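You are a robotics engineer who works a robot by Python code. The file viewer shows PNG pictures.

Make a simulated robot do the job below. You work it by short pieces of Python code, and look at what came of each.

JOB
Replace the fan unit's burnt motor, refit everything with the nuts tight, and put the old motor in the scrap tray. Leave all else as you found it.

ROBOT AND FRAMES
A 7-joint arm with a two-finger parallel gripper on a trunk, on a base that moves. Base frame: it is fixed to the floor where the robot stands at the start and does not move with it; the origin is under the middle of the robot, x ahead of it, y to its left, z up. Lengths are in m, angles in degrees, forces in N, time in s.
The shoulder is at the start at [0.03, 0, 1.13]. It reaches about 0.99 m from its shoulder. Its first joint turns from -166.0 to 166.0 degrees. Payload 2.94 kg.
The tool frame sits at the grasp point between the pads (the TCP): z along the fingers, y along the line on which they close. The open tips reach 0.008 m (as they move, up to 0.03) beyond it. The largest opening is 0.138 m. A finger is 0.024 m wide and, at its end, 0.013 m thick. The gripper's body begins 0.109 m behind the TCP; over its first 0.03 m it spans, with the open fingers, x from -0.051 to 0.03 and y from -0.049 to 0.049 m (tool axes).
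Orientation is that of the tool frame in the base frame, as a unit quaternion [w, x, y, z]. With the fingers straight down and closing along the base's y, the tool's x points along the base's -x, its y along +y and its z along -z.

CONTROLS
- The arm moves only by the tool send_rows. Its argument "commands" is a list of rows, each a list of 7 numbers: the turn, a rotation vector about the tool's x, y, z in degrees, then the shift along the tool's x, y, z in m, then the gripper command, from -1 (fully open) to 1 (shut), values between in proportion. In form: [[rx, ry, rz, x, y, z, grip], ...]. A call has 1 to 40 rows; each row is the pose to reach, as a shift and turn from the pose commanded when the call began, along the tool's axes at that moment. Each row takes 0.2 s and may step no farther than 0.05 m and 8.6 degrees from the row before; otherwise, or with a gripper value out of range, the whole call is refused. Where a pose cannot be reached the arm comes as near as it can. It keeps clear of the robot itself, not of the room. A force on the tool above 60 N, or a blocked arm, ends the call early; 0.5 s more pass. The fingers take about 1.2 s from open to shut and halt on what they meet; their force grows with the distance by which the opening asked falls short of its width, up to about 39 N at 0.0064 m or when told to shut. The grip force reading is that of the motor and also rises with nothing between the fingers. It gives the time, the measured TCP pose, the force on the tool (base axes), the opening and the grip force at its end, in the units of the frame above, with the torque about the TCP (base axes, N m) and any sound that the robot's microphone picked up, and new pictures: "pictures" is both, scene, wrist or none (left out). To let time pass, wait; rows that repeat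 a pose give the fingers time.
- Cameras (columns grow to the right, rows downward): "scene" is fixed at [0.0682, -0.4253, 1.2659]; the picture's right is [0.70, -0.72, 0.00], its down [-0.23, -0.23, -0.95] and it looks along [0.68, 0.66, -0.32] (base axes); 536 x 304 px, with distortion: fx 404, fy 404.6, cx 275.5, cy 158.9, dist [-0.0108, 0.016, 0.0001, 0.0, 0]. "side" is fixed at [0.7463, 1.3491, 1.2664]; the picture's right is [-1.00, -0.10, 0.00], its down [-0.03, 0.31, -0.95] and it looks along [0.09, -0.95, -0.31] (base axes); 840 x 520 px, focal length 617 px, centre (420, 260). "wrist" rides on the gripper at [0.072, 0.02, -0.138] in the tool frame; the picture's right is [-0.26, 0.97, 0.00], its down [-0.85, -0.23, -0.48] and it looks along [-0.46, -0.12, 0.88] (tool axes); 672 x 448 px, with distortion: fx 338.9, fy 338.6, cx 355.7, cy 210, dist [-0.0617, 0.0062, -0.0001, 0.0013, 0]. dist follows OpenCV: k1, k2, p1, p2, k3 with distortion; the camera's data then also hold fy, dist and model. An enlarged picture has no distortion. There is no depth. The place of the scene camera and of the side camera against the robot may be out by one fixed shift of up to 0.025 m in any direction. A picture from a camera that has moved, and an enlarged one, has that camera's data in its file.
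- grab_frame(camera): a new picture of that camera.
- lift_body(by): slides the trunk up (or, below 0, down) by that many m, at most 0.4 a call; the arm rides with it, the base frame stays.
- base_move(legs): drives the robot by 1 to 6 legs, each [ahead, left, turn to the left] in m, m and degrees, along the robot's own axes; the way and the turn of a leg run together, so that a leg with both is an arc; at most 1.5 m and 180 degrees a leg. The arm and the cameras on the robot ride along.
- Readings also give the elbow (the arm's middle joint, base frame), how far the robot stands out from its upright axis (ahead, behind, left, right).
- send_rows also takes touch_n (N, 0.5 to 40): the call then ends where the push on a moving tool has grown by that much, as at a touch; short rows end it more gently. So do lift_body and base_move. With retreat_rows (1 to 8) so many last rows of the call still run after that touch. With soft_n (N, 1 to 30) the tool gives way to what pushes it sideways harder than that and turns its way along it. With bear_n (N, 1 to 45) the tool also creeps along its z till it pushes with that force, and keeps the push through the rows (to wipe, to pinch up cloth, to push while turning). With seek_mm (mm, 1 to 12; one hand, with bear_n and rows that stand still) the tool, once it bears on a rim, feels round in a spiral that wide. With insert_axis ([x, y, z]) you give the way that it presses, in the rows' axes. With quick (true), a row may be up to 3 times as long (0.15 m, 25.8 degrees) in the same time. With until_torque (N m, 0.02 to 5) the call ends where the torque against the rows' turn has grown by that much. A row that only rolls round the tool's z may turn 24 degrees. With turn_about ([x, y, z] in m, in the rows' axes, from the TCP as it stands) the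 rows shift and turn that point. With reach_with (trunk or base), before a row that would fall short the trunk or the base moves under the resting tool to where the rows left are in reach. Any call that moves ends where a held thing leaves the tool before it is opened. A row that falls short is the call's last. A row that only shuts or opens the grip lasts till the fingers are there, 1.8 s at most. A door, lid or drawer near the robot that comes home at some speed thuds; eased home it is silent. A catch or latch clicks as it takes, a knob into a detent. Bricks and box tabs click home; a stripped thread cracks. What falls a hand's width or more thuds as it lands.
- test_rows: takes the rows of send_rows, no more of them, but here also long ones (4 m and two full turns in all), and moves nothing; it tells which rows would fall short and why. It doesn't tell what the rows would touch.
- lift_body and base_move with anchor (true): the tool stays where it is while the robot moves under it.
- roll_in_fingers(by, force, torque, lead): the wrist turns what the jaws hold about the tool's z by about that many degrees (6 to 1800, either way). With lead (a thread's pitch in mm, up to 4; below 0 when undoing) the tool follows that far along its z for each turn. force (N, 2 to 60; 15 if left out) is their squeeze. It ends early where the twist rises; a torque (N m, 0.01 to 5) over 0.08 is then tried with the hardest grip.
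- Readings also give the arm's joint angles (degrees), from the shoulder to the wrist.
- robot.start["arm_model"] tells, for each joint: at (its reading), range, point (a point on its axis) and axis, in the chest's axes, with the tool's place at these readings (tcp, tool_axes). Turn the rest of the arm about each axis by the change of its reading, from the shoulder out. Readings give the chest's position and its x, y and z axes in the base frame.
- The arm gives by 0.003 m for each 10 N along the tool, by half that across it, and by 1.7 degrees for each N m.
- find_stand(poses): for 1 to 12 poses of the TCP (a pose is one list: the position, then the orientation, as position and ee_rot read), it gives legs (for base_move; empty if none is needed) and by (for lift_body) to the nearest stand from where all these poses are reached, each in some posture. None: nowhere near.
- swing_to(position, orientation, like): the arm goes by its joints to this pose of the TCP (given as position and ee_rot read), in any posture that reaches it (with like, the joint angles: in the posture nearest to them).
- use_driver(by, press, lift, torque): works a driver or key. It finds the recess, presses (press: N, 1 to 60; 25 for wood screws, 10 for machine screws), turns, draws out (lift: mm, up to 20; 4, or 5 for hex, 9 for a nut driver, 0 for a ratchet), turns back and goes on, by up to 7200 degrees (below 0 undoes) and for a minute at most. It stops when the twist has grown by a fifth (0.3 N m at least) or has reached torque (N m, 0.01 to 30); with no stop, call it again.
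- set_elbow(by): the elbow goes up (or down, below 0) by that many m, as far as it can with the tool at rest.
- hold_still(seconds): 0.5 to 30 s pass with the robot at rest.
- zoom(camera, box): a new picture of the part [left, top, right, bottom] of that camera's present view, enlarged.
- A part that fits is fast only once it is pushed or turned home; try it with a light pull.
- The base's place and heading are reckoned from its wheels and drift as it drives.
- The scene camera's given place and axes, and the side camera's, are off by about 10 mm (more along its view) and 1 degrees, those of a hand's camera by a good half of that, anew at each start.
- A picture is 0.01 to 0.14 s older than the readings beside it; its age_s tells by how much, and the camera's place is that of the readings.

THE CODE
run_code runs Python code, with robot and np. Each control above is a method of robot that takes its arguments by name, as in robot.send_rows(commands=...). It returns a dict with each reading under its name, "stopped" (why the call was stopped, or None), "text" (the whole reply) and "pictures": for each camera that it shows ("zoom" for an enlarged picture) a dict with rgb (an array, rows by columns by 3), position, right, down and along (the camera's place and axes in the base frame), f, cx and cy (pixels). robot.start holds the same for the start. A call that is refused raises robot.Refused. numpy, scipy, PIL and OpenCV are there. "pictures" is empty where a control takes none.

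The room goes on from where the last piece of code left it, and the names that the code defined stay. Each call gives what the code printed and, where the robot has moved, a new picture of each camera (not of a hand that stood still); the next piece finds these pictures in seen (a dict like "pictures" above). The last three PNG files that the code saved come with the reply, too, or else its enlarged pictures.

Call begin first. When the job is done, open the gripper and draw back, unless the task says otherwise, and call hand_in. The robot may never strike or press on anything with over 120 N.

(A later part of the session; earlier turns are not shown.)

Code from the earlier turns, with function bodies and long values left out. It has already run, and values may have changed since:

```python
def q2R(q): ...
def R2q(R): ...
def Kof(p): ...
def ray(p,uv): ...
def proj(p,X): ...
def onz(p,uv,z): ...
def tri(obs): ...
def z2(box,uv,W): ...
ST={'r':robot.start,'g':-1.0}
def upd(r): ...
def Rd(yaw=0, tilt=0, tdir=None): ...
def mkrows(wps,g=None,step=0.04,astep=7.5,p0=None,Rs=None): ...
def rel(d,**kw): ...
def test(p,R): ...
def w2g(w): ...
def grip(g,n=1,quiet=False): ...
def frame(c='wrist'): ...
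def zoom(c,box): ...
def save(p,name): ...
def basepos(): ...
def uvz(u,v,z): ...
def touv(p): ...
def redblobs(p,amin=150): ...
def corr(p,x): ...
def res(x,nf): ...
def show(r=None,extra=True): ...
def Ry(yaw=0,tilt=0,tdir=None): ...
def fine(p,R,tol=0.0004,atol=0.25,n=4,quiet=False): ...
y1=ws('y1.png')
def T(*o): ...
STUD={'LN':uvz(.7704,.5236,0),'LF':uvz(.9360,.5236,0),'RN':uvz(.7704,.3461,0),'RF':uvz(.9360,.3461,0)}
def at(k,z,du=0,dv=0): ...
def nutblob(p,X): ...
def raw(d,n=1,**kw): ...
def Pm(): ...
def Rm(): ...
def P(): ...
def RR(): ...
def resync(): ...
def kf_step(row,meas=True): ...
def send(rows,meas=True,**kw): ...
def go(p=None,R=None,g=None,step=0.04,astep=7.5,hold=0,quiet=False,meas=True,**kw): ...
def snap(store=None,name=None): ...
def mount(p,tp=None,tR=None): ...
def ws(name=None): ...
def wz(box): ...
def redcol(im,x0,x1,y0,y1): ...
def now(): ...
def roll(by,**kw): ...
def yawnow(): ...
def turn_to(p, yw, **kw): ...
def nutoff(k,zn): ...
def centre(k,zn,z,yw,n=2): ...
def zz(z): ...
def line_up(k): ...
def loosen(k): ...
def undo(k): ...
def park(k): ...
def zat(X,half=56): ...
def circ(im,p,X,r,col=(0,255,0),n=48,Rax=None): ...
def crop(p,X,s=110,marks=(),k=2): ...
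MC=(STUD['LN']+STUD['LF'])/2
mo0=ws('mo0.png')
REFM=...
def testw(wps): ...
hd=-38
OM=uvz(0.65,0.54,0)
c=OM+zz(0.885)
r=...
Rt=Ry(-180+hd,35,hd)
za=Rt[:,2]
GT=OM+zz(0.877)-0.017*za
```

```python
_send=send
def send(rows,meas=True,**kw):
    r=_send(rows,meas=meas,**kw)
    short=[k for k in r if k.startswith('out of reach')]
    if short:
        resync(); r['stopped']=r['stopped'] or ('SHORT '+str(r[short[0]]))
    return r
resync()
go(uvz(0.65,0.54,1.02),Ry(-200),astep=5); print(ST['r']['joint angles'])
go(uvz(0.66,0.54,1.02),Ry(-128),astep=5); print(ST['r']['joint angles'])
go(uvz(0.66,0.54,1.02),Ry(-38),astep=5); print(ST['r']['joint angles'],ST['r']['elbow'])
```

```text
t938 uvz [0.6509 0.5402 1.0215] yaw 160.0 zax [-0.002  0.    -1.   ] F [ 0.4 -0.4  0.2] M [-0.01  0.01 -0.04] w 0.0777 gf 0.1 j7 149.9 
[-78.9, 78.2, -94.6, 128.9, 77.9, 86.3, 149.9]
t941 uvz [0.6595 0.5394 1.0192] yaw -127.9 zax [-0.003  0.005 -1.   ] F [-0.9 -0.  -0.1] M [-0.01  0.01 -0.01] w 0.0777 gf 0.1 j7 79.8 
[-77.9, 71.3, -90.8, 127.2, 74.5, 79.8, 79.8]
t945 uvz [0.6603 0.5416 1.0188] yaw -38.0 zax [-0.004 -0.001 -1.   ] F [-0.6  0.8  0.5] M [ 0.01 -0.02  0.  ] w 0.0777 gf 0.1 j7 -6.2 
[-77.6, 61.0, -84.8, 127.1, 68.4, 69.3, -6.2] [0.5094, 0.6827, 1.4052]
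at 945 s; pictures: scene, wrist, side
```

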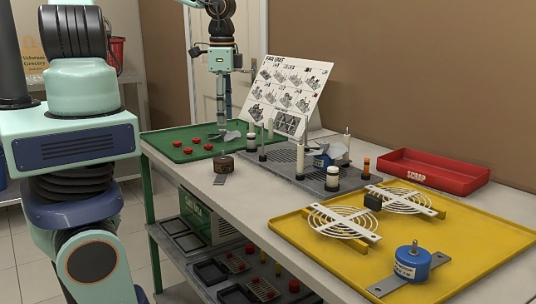

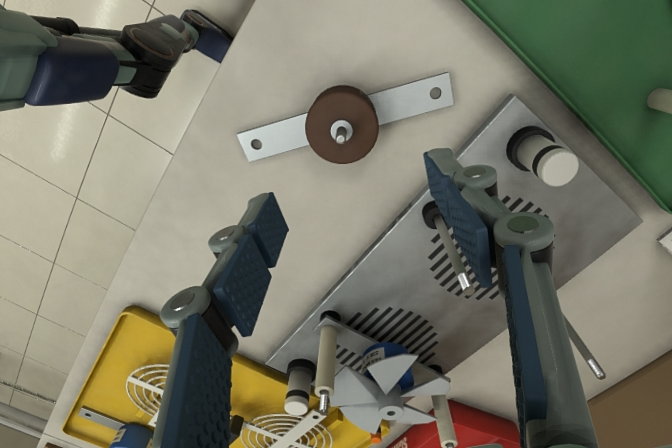

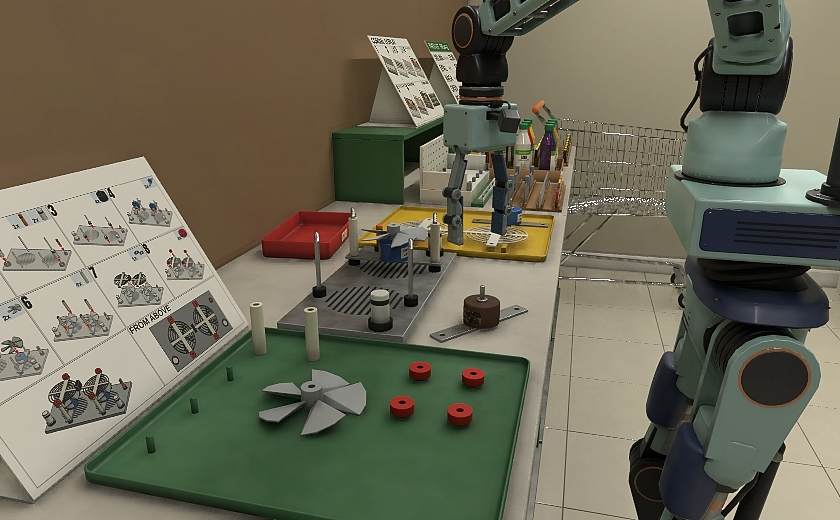

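```python
r=upd(robot.set_elbow(by=0.2)); print(r['joint angles'],r['elbow'],r['stopped']); print(touv(Pm()-P()))
p=ws(); print('motor',touv(onz(p,(341,136),0.915)))
print('fuse top',T((y1,(468,212)),(mo0,(100,273))))
TILT=30
Rt=Ry(hd,TILT,hd); za=Rt[:,2]; GT=OM+zz(0.877)-0.017*za
Rs=Ry(3,TILT,3); SC=uvz(1.072,0.178,0.881)-0.017*Rs[:,2]
print(testw([(GT+zz(0.09),Rt),(GT,Rt),(GT+zz(0.12),Rt),(uvz(0.68,0.25,1.02),Ry(-20,TILT,-20)),(uvz(0.85,0.13,1.02),Rs),(SC+zz(0.09),Rs),(SC-zz(0.01),Rs)]))
```

```text
[-34.8, 20.1, -22.8, 127.1, 13.3, 35.2, 40.4] [0.5052, 0.4569, 1.5605] None
[-0.0007  0.0013  0.0005]
motor [0.6489 0.5413 0.915 ]
fuse top (array([0.9125, 0.2485, 0.9205]), [0.2, 0.2])
would fall short: row 4, 5, 6 (row 4: joint 4 at its end (1 is at the shoulder); short by 0.094 m and 6.0 degrees; another posture of the arm reaches the last pose; with reach_with the robot looks for a place from which the rows are in reach)
at 948 s; pictures: scene, wrist, side
```

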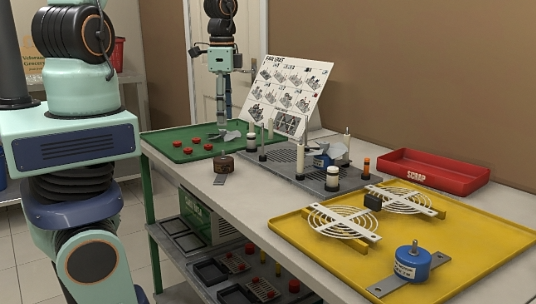

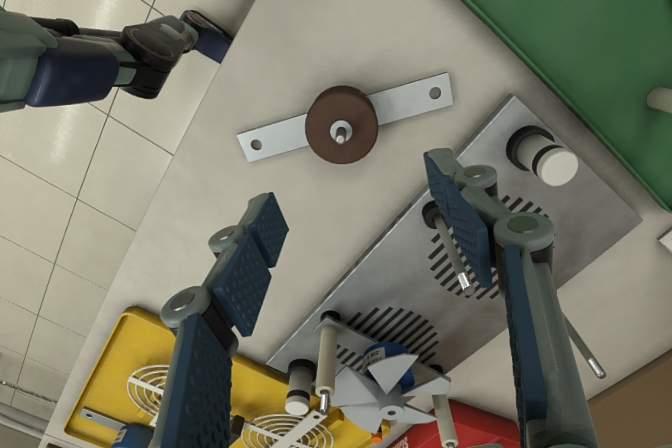

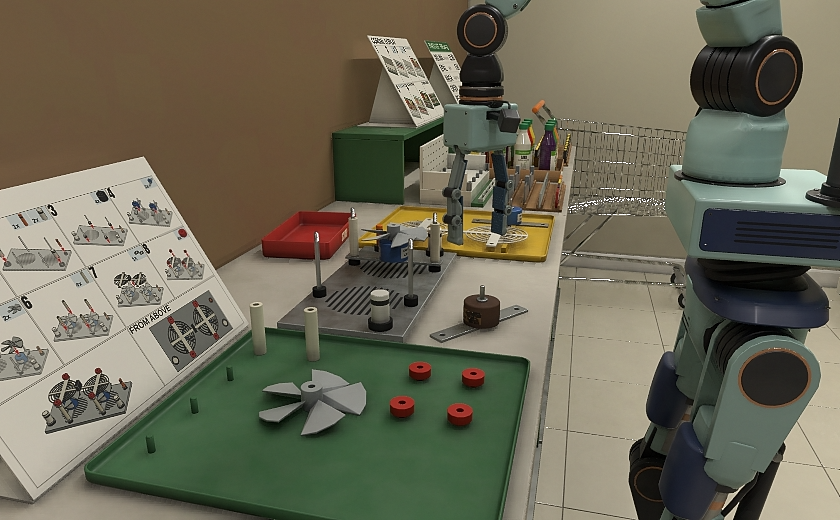

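```python
OM=uvz(0.6495,0.5408,0); GT=OM+zz(0.877)-0.017*za
PATH=[(GT+zz(0.17),Rt),(uvz(0.85,0.45,1.06),Ry(-20,TILT,-20)),(uvz(0.97,0.20,1.05),Rs),(SC+zz(0.09),Rs)]
print(testw([(GT+zz(0.09),Rt),(GT,Rt)]+PATH+[(SC-zz(0.01),Rs)]))
r=go(GT+zz(0.09),Rt,astep=5); print(ST['r']['joint angles'])
if not r['stopped']:
    r=go(GT+zz(0.035),Rt,step=0.01,touch_n=5)
om1=zoom('side',[412,250,572,350])
```

```text
every row is in reach
t950 uvz [0.6422 0.5461 0.982 ] yaw -38.4 zax [ 0.395 -0.305 -0.867] F [-0.3  0.1 -0.2] M [0.   0.   0.01] w 0.0777 gf 0.1 j7 84.5 
[-85.9, 36.8, -53.0, 141.7, -5.6, 7.6, 84.5]
t952 uvz [0.6417 0.5468 0.9271] yaw -38.4 zax [ 0.394 -0.307 -0.866] F [-1.3  0.2  0.5] M [-0.03 -0.03  0.02] w 0.0777 gf 0.1 j7 86.3
at 952 s; pictures: scene, wrist, side, 722_zoom.png
```

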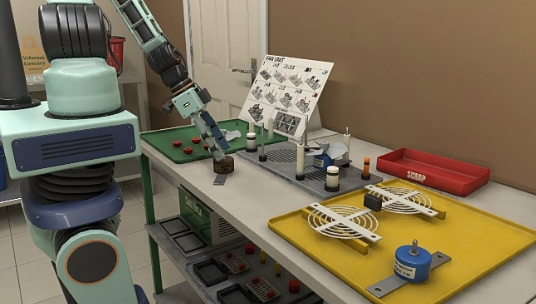

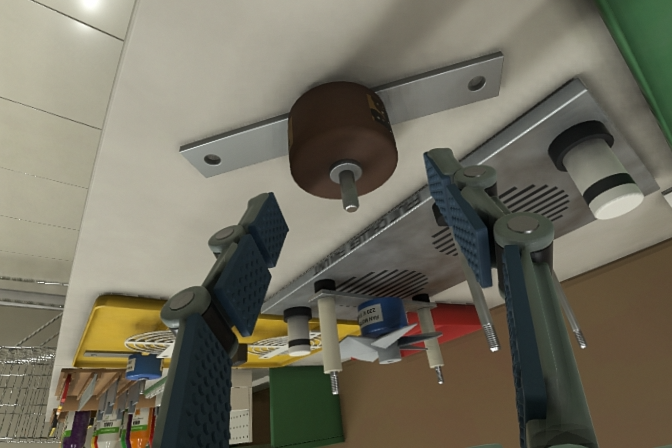

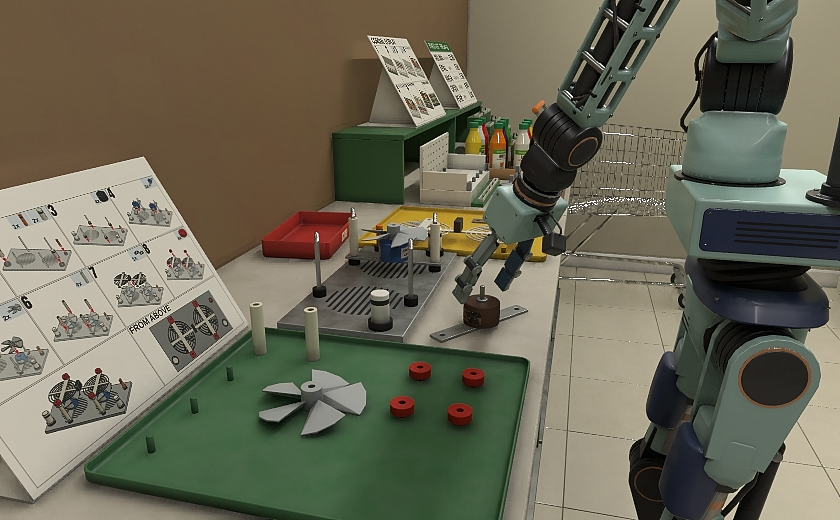

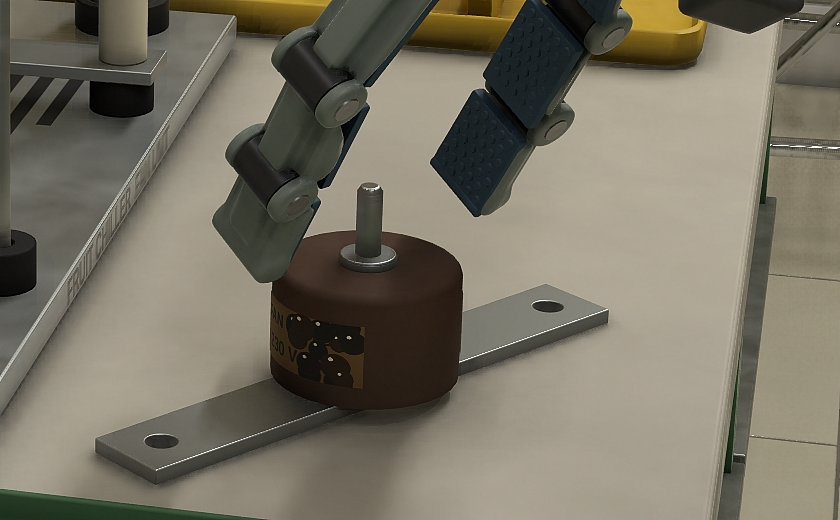

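```python
r=go(GT,Rt,step=0.004,touch_n=4)
if not r['stopped']:
    grip(1.0); om2=zoom('side',[412,250,572,350])
    r=go(GT+zz(0.03),Rt,step=0.006,hold=3)
    om3=zoom('side',[412,250,572,350])
```

```text
t955 uvz [0.6425 0.5456 0.8911] yaw -38.4 zax [ 0.394 -0.307 -0.866] F [ 0.4  0.4 -0.3] M [-0.04 -0.05  0.01] w 0.0777 gf 0.0 j7 87.5 
t956 uvz [0.6424 0.5456 0.8914] yaw -37.8 zax [ 0.396 -0.305 -0.866] F [ 0.1  0.  -0.1] M [ 0.08 -0.1   0.1 ] w 0.0577 gf 38.1 j7 87.3 
    mean force [-0.36  0.08  0.11]
t958 uvz [0.6437 0.5464 0.9223] yaw -37.8 zax [ 0.395 -0.303 -0.868] F [ 0.8  0.7 -4.5] M [ 0.04  0.04 -0.01] w 0.0577 gf 38.2 j7 85.2 
    mean force [-0.27  0.09 -4.74]
at 958 s; pictures: scene, wrist, side, 726_zoom.png, 728_zoom.png
```

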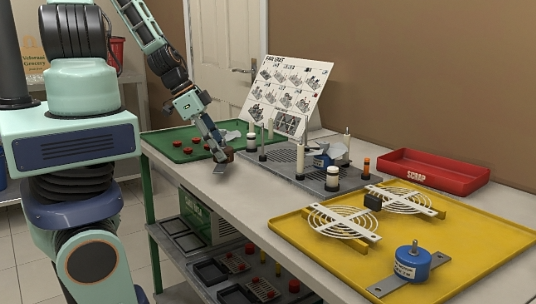

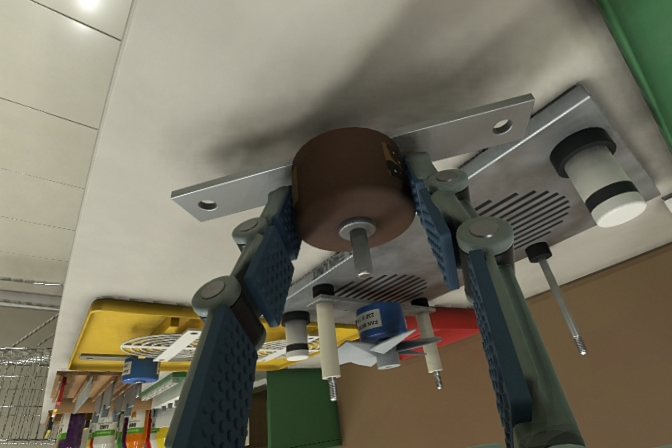

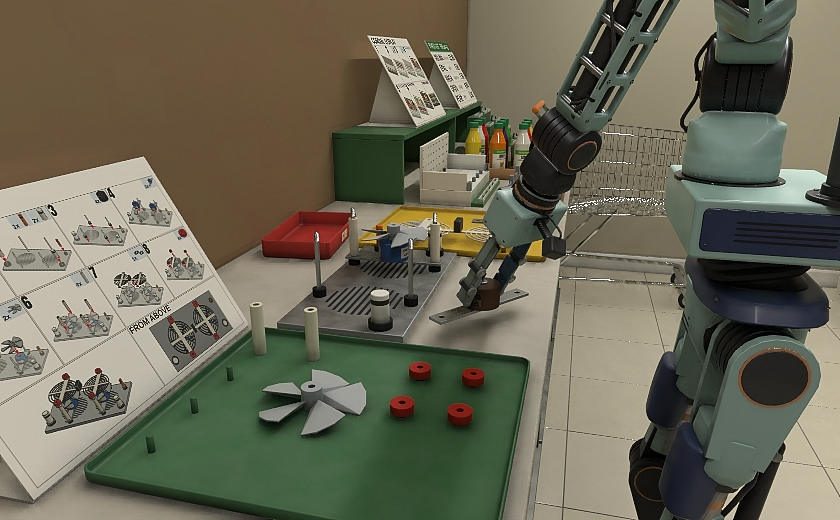

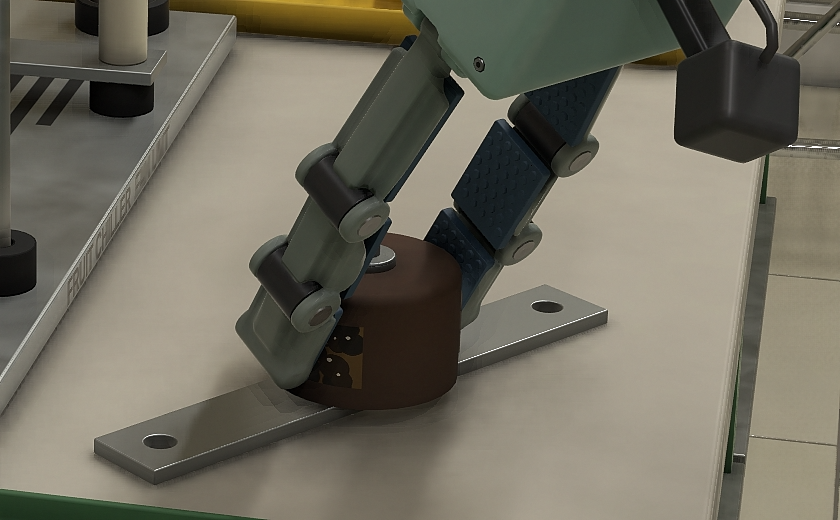

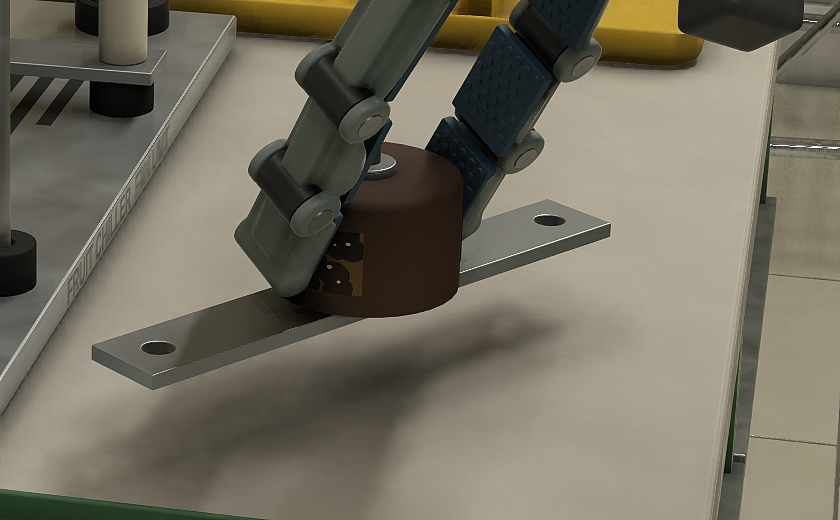

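```python
for p_,R_ in PATH:
    r=go(p_,R_,step=0.022,astep=4); print(r['joint angles'])
    if r['stopped']: break
sc1=zoom('scene',[340,100,520,210]); sc2=zoom('side',[240,150,440,275])
```

```text
t960 uvz [0.6422 0.5461 1.0617] yaw -37.6 zax [ 0.392 -0.312 -0.866] F [ 0.   0.5 -4.6] M [ 0.05  0.06 -0.03] w 0.0577 gf 38.6 j7 83.3 
[-102.3, 25.2, -71.8, 140.5, -12.7, 22.0, 83.3]
t962 uvz [0.8514 0.4506 1.0612] yaw -20.3 zax [ 0.467 -0.175 -0.867] F [-0.9  0.3 -4.9] M [ 0.01  0.02 -0.02] w 0.0577 gf 37.7 j7 38.0 
[-28.4, 26.7, -25.7, 116.7, -10.9, 12.4, 38.0]
t965 uvz [0.9696 0.1992 1.0497] yaw 3.1 zax [ 0.499  0.023 -0.866] F [ 0.1 -0.7 -3.4] M [ 0.01  0.04 -0.03] w 0.0577 gf 38.4 j7 -24.6 
[41.3, 49.3, 25.9, 78.1, -9.0, 29.3, -24.6]
t967 uvz [1.0643 0.1791 0.9863] yaw 3.0 zax [ 0.499  0.023 -0.867] F [-0.6  0.2 -4.5] M [-0.01  0.02  0.01] w 0.0577 gf 38.6 j7 -26.3 
[31.7, 71.8, 23.4, 42.2, -10.3, 41.3, -26.3]
at 967 s; pictures: scene, wrist, side, 734_zoom.png, 735_zoom.png
```

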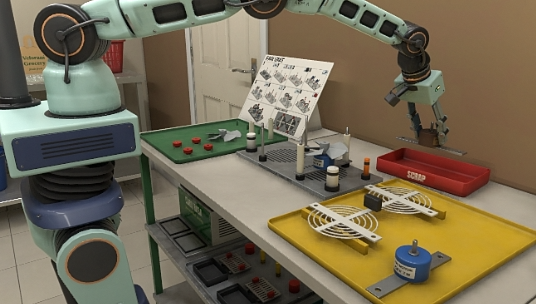

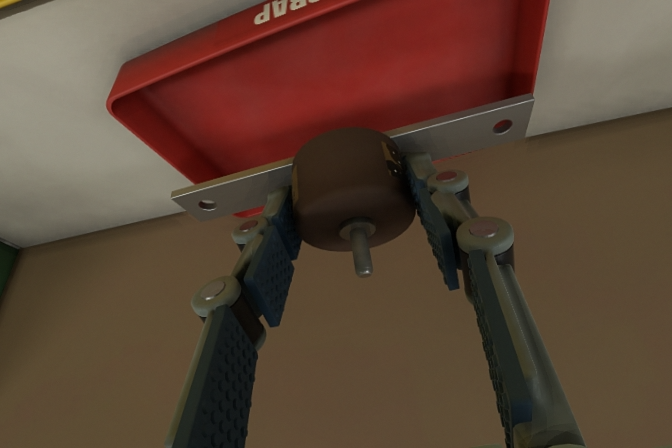

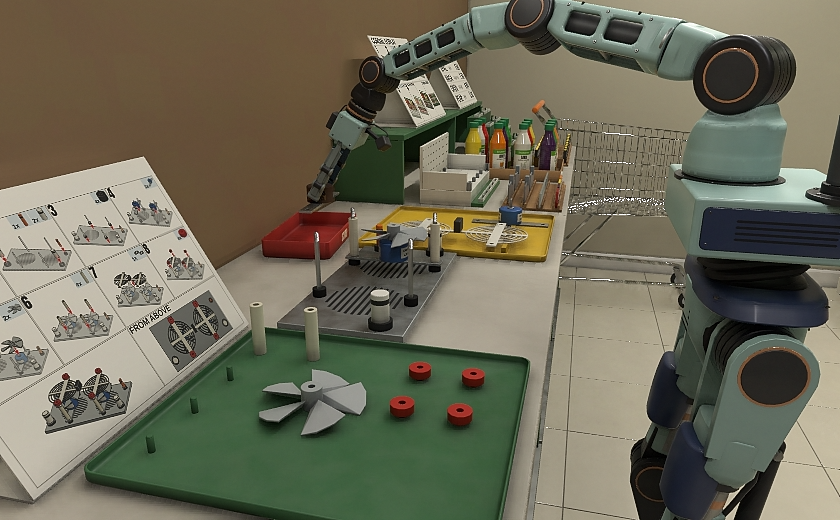

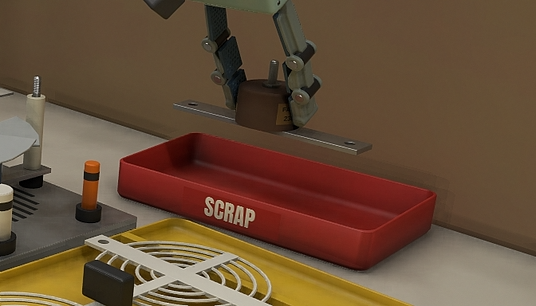

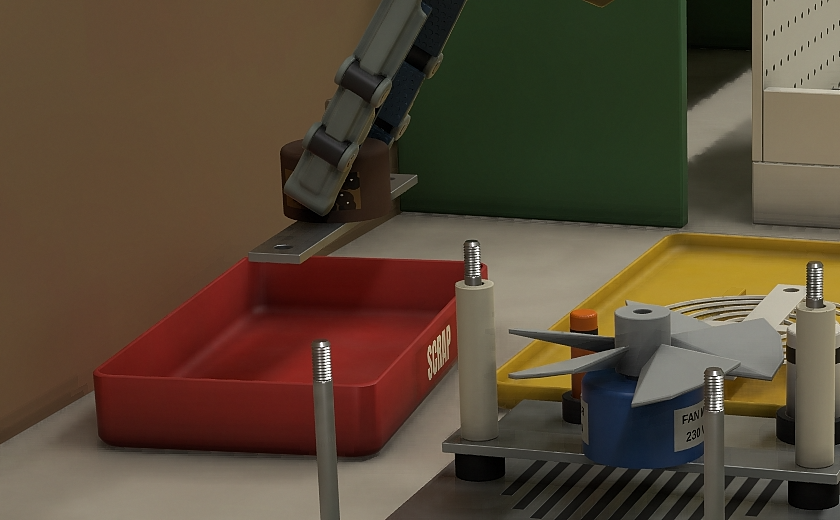

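```python
p=ws()
for uv in [(110,103),(170,170),(546,20),(537,85)]: print(touv(onz(p,uv,0.887)))
print('bar ends',[touv(onz(p,uv,P()[2]-0.036)) for uv in [(171,197),(200,221),(535,101),(526,137)]])
r=go(SC+zz(0.03),Rs,step=0.01,touch_n=5); print(r['joint angles'])
sc1=zoom('scene',[340,100,520,210]); sc2=zoom('side',[240,150,440,275])
```

```text
[1.0398 0.0463 0.887 ]
[1.1053 0.0423 0.887 ]
[1.0558 0.3084 0.887 ]
[1.1049 0.3162 0.887 ]
bar ends [array([1.0637, 0.0823, 0.95  ]), array([1.091, 0.083, 0.95 ]), array([1.0538, 0.2736, 0.95  ]), array([1.0794, 0.2756, 0.95  ])]
t971 uvz [1.0638 0.178  0.9265] yaw 3.0 zax [ 0.498  0.025 -0.867] F [ 0.2 -0.7 -4.4] M [0.04 0.04 0.  ] w 0.0577 gf 38.8 j7 -27.8 
[31.5, 77.5, 23.2, 40.6, -10.3, 37.4, -27.8]
at 971 s; pictures: scene, wrist, side, 740_zoom.png, 741_zoom.png
```

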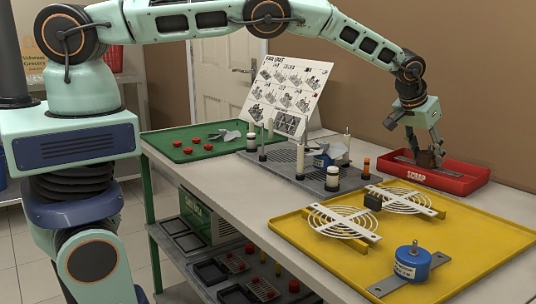

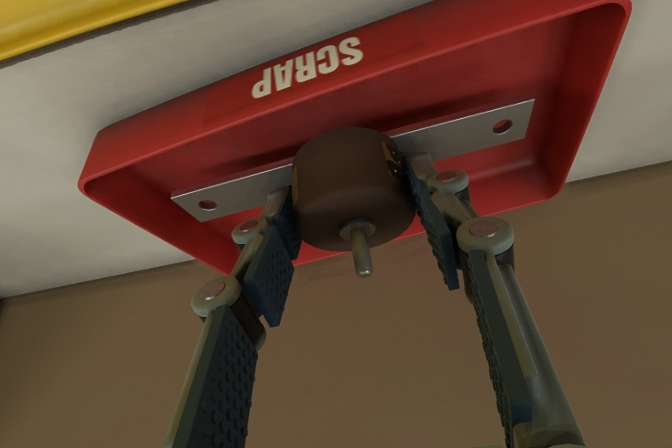

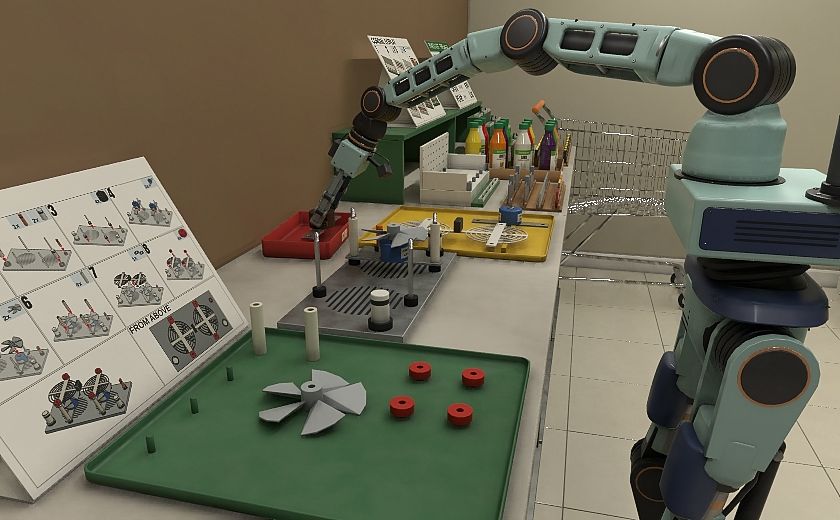

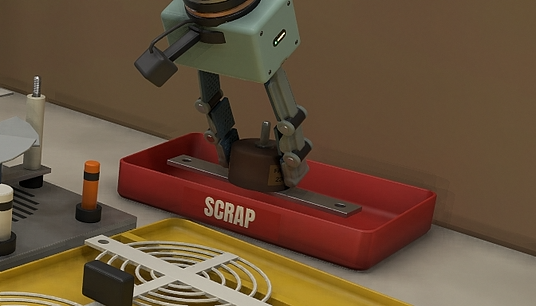

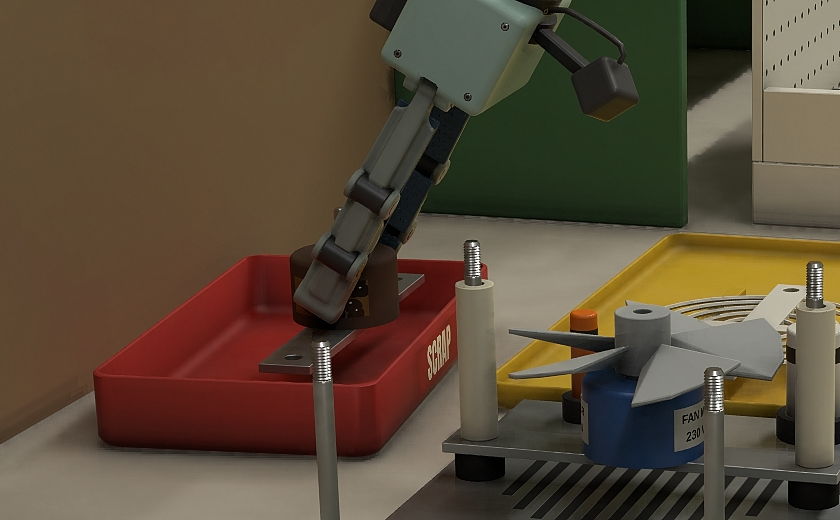

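```python
SC=SC+uvz(0.008,0,0)
go(SC+zz(0.02),Rs,step=0.005,touch_n=4)
r=go(SC-zz(0.008),Rs,step=0.001,touch_n=4)
r=rel([0,0,-0.0008],hold=3,meas=False)
print(touv(SC))
sc1=zoom('scene',[340,100,520,210])
```

```text
t972 uvz [1.0711 0.1778 0.9158] yaw 3.1 zax [ 0.499  0.023 -0.866] F [-0.3  0.1 -3.8] M [-0.03  0.06  0.  ] w 0.0577 gf 38.5 j7 -28.3 
t977 uvz [1.0696 0.1778 0.8961] yaw 2.9 zax [ 0.498  0.027 -0.867] F [ 0.  -0.1 -3.6] M [ 0.12  0.03 -0.01] w 0.0577 gf 37.9 j7 -29.0 | STOP: stopped in row 25: the force on the tool changed by as much as was asked; the commanded pose now lies on the row's line, as far along as the tool got
t978 uvz [1.0701 0.1775 0.896 ] yaw 3.1 zax [ 0.498  0.027 -0.867] F [-0.3 -0.7 -3. ] M [0.18 0.1  0.04] w 0.0577 gf 38.2 j7 -29.3 
    mean force [-0.57 -0.03 -3.09]
[1.0715 0.1776 0.8957]
at 978 s; pictures: scene, wrist, side, 746_zoom.png
```

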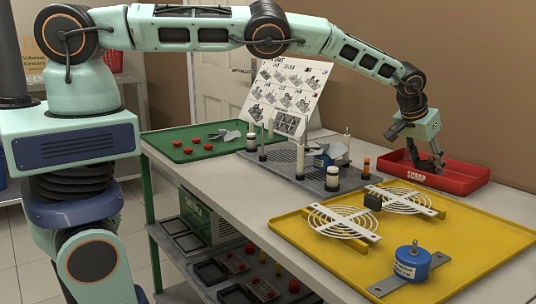

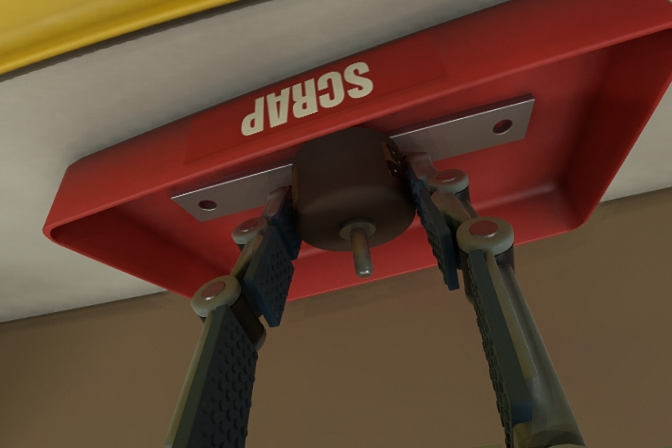

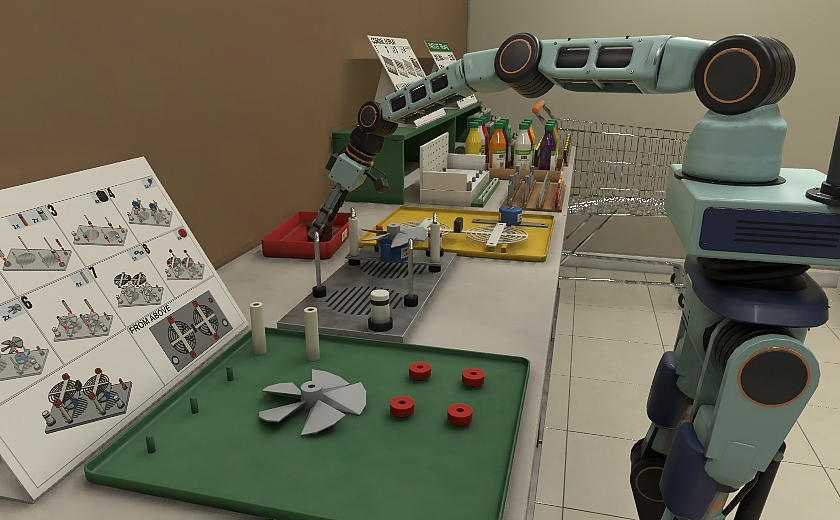

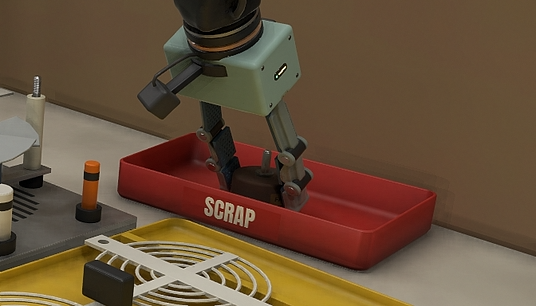

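```python
r=rel([0,0,-0.0012],hold=3,meas=False)
grip(w2g(0.056),quiet=True); grip(w2g(0.08),quiet=True); resync()
go(SC+zz(0.08),Rs,step=0.012,quiet=True)
sc1=zoom('scene',[340,100,520,210]); save(sc1,'sc1.png')
go(uvz(0.95,0.15,1.05),Rs,quiet=True)
go(uvz(0.78,0.03,1.06),Ry(0),quiet=True)
NM=uvz(0.6705,-0.0768,0)
go(NM+zz(1.01),Ry(0),g=w2g(0.076)); print(ST['r']['joint angles'])
nm0=ws('nm0.png')
```

```text
t979 uvz [1.07   0.1775 0.8959] yaw 3.0 zax [ 0.498  0.031 -0.867] F [ 0.2 -0.6 -0.4] M [ 0.14  0.02 -0.01] w 0.0577 gf 38.3 j7 -29.3 
    mean force [ 0.05 -0.12 -1.2 ]
t988 uvz [ 0.6701 -0.0786  1.0088] yaw 0.3 zax [ 0.  0. -1.] F [-0.   0.1 -0.9] M [ 0.01 -0.04  0.01] w 0.0764 gf 0.0 j7 -47.4 
[62.7, 56.7, 16.0, 61.0, -14.9, 64.2, -47.4]
at 989 s; pictures: scene, wrist, side, sc1.png, nm0.png
```

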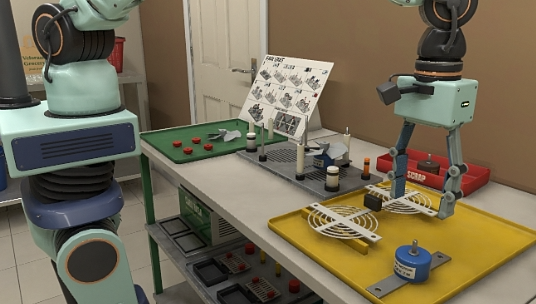

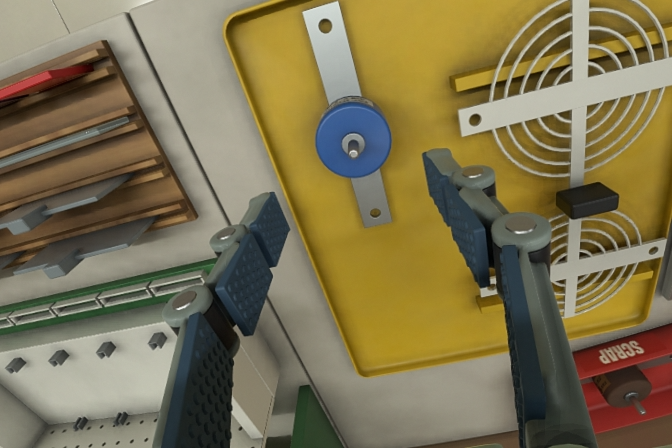

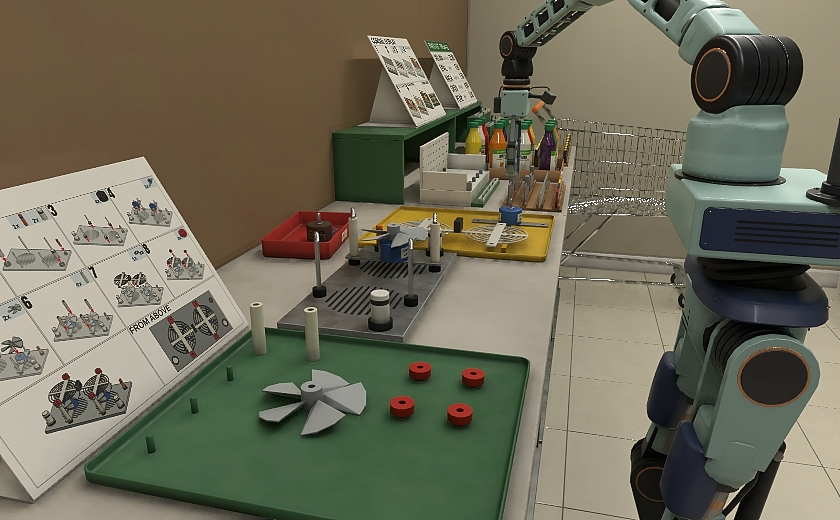

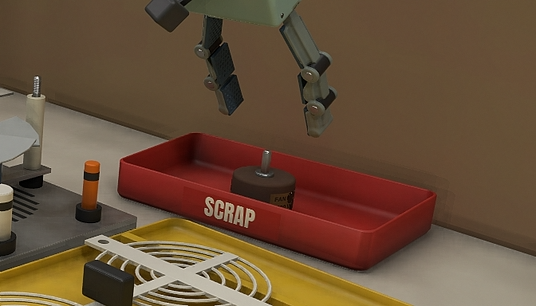

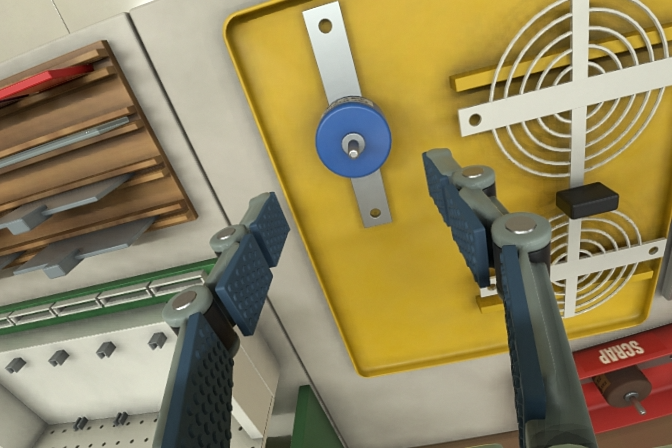

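```python
for uv in [(325,25),(375,213)]: print(touv(onz(nm0,uv,0.861)))
print(touv(onz(nm0,(353,153),0.921)))
go(NM+zz(0.95),Ry(0),step=0.02,quiet=True)
r=go(NM+zz(0.900),Ry(0),step=0.004,touch_n=4)
def pair():
    return wz([250,0,362,75]),wz([330,255,442,330])
n1,n2=pair()
save(np.vstack([np.hstack([REFM['n']['rgb'],REFM['f']['rgb']]),np.hstack([n1['rgb'],n2['rgb']])]),'cmp.png')
```

```text
[ 0.5885 -0.0765  0.861 ]
[ 0.7532 -0.0782  0.861 ]
[ 0.6702 -0.0774  0.921 ]
t993 uvz [ 0.6696 -0.0768  0.9003] yaw 0.0 zax [-0.004 -0.    -1.   ] F [-0.6  0.6  0. ] M [-0.03 -0.01  0.  ] w 0.0764 gf 0.1 j7 -46.7
at 993 s; pictures: scene, wrist, side, cmp.png
```

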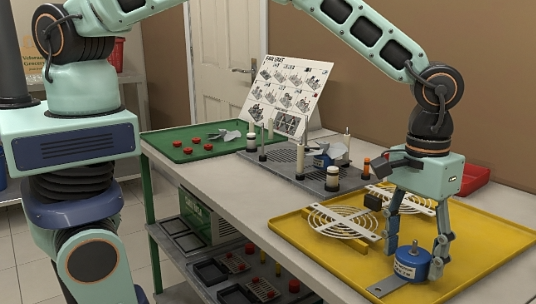

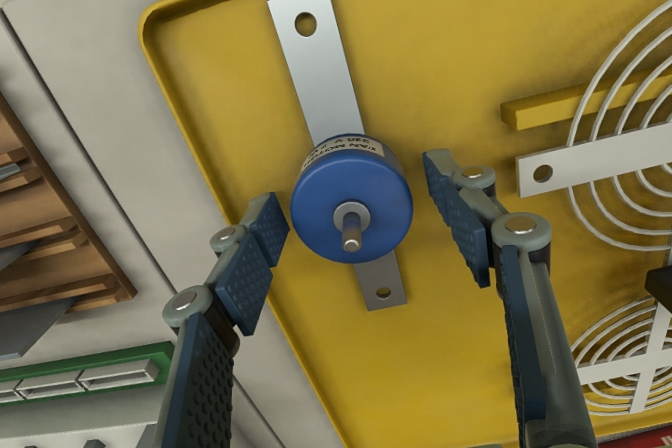

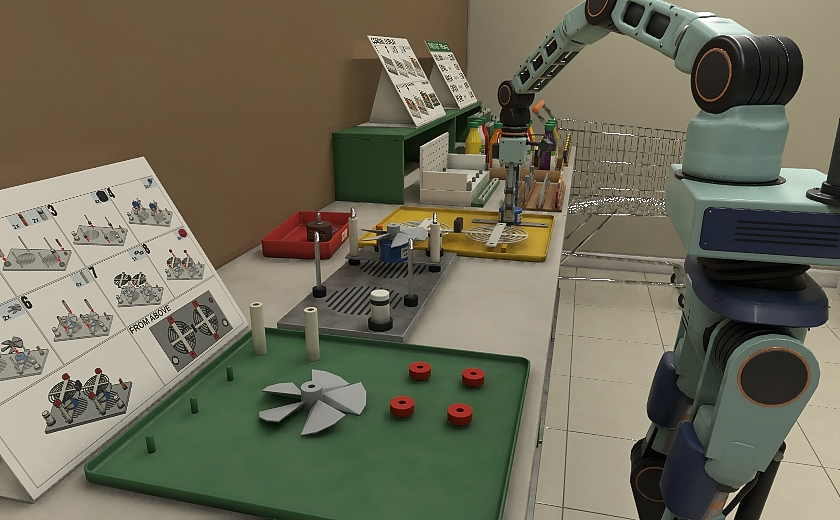

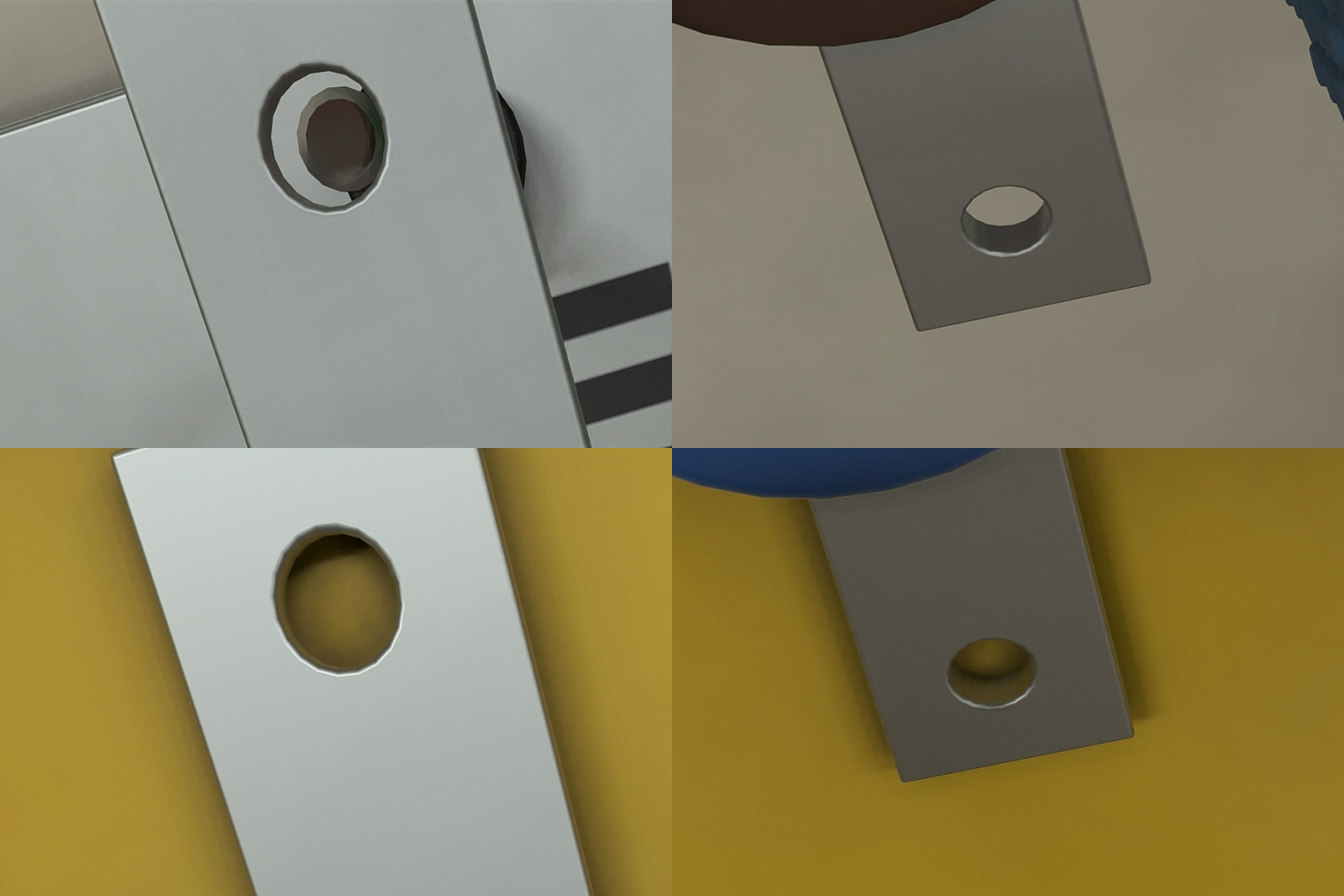

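```python
go(P()+uvz(0.0008,0,0),Ry(-0.9),hold=2,quiet=True)
grip(1.0)
q=P(); q[2]=0.93; go(q,None,step=0.006,hold=2)
q[2]=1.06; go(q,None,step=0.02,quiet=True)
go(uvz(0.75,0.25,1.065),Ry(0),step=0.025,quiet=True)
go(MC+zz(1.06),Ry(0),step=0.025,quiet=True)
go(MC+zz(1.045),Ry(0),step=0.005,quiet=True)
go(MC+zz(1.034),Ry(0),step=0.004,touch_n=4,hold=2)
n1,n2=pair(); s_=zoom('side',[289,180,449,280]); c_=zoom('scene',[240,85,330,145])
save(np.vstack([np.hstack([REFM['n']['rgb'],REFM['f']['rgb']]),np.hstack([n1['rgb'],n2['rgb']])]),'cmp.png'); save(s_,'s.png'); save(np.hstack([REFM['c']['rgb'],c_['rgb']]),'c.png')
```

```text
t995 uvz [ 0.6702 -0.0776  0.8996] yaw -0.9 zax [-0.002 -0.    -1.   ] F [ 0.3 -0.1 -0.5] M [ 0.02  0.01 -0.03] w 0.0573 gf 38.7 j7 -45.8 
    mean force [ 0.1  -0.48 -0.08]
t996 uvz [ 0.6706 -0.0774  0.9287] yaw -0.9 zax [-0.002 -0.    -1.   ] F [ 0.1 -0.1 -4.8] M [ 0.04 -0.   -0.02] w 0.0573 gf 38.5 j7 -46.0 
    mean force [-0.03 -0.11 -4.13]
t1007 uvz [0.8518 0.5223 1.0344] yaw -0.1 zax [ 0.004 -0.002 -1.   ] F [ 0.8 -0.7 -3.9] M [-0.04 -0.04  0.02] w 0.0573 gf 38.1 j7 19.5 
    mean force [ 0.1   0.27 -4.3 ]
at 1007 s; pictures: scene, wrist, side, cmp.png, s.png, c.png
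```

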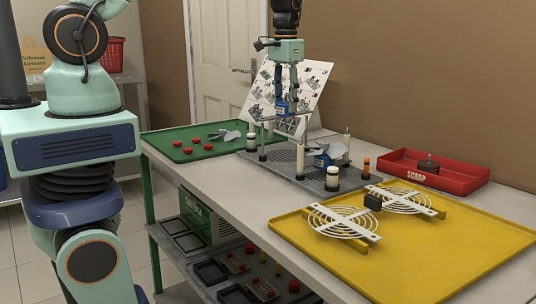

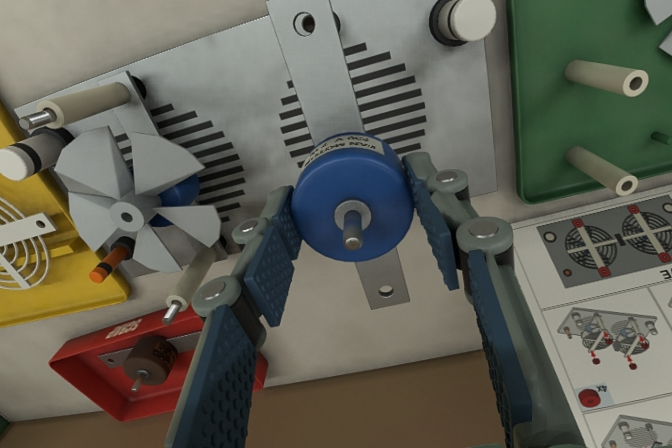

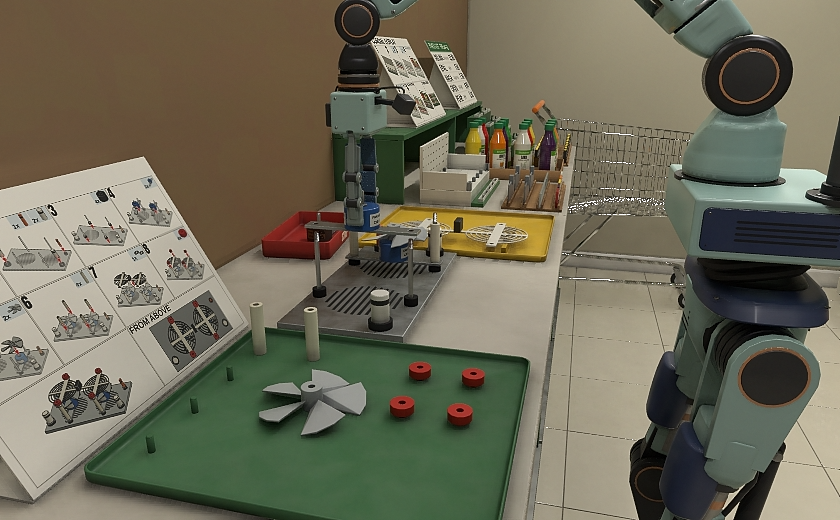

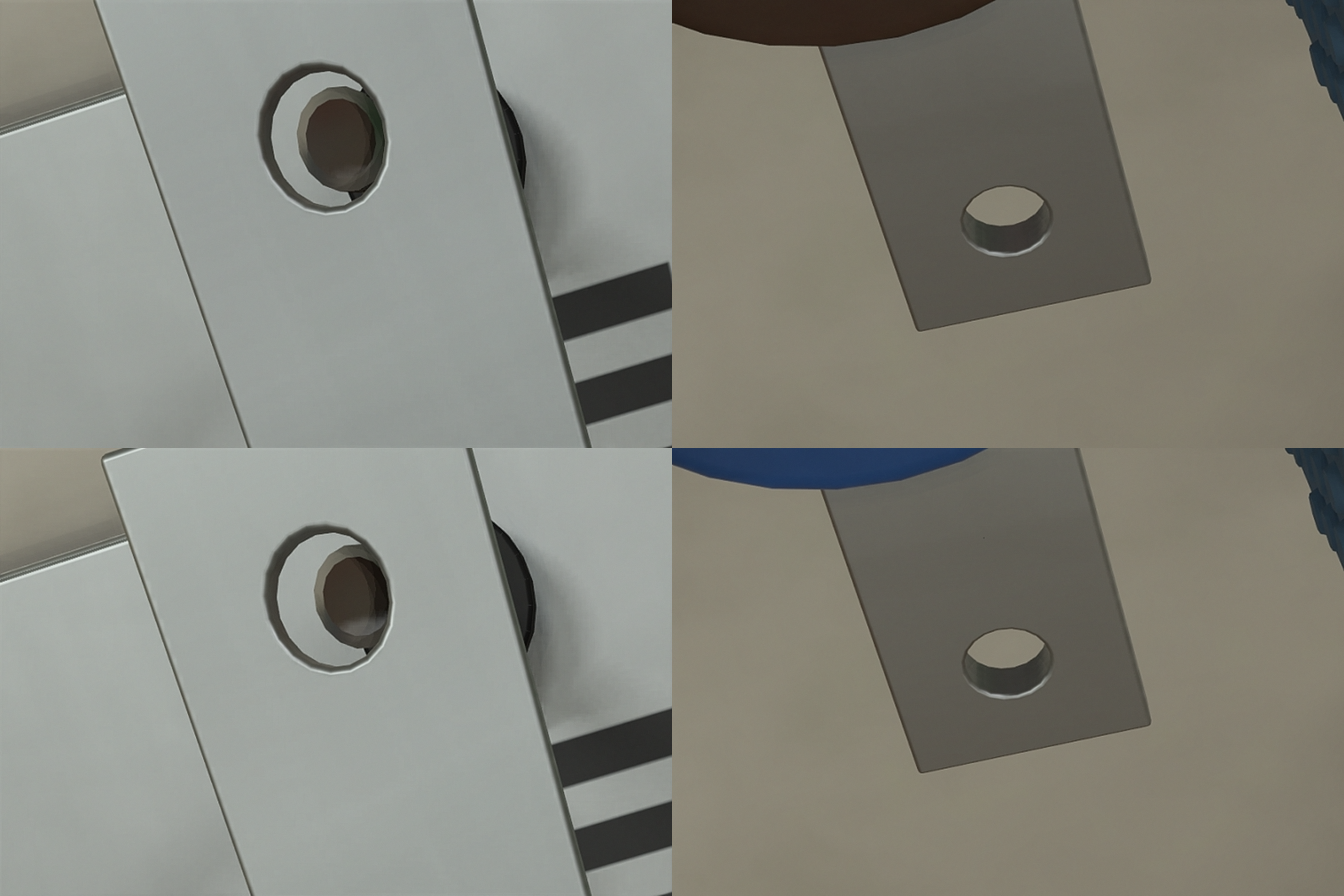

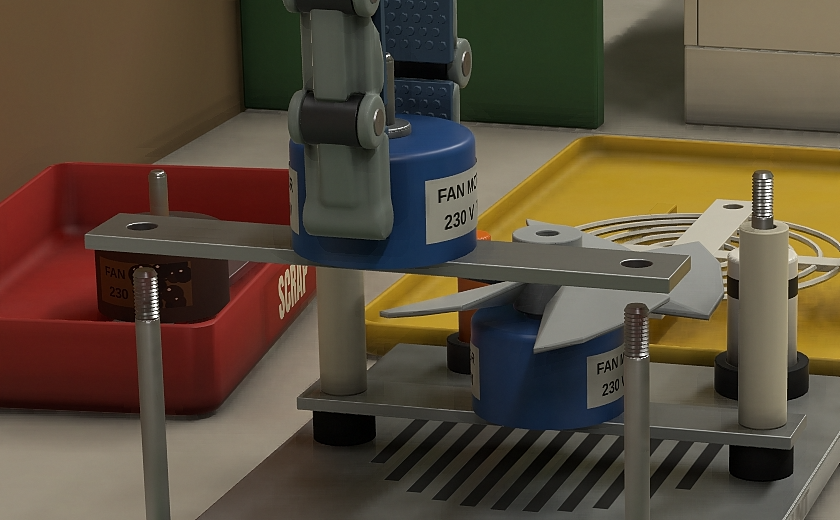

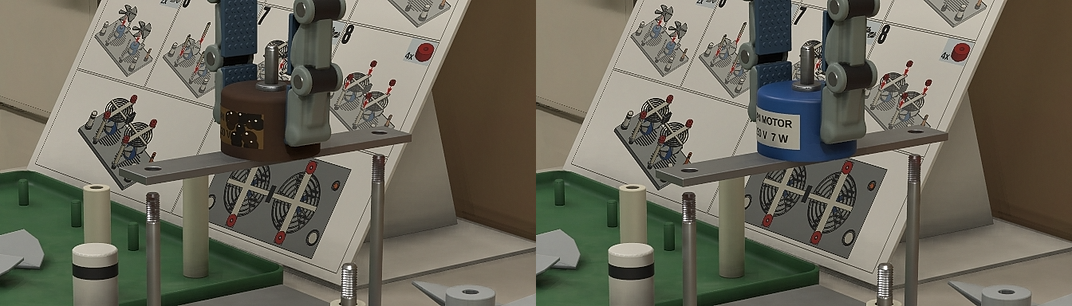

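```python
zb=P()[2]-0.039
Hn=onz(n1,(329,151),zb-0.0005); Hf=onz(n2,(335,215),zb+0.001); Sn=onz(n1,(352,149),0.9807)
print('holes',touv(Hn),touv(Hf),'stud seen',touv(Sn),'studs',touv(STUD['LN']),touv(STUD['LF']))
d=(Sn-Hn); d[2]=0; print(touv(d))
q=P()+uvz(0.0002,0.0008,0); go(q,None,hold=2,quiet=True)
q[2]=1.008; r=go(q,None,step=0.001,touch_n=3)
n1,n2=pair(); save(np.hstack([n1['rgb'],n2['rgb']]),'cmp.png')
```

```text
holes [0.771  0.5218 0.9946] [0.9341 0.5229 0.9961] stud seen [0.7707 0.5221 0.9807] studs [0.7703 0.5229 0.    ] [0.9348 0.5221 0.    ]
[-0.0003  0.0003  0.    ]
t1013 uvz [0.8514 0.5222 1.0099] yaw -0.1 zax [ 0.004 -0.002 -1.   ] F [-0.5  0.2 -5.1] M [-0.    0.01  0.02] w 0.0573 gf 38.1 j7 20.0
at 1013 s; pictures: scene, wrist, side, cmp.png
```

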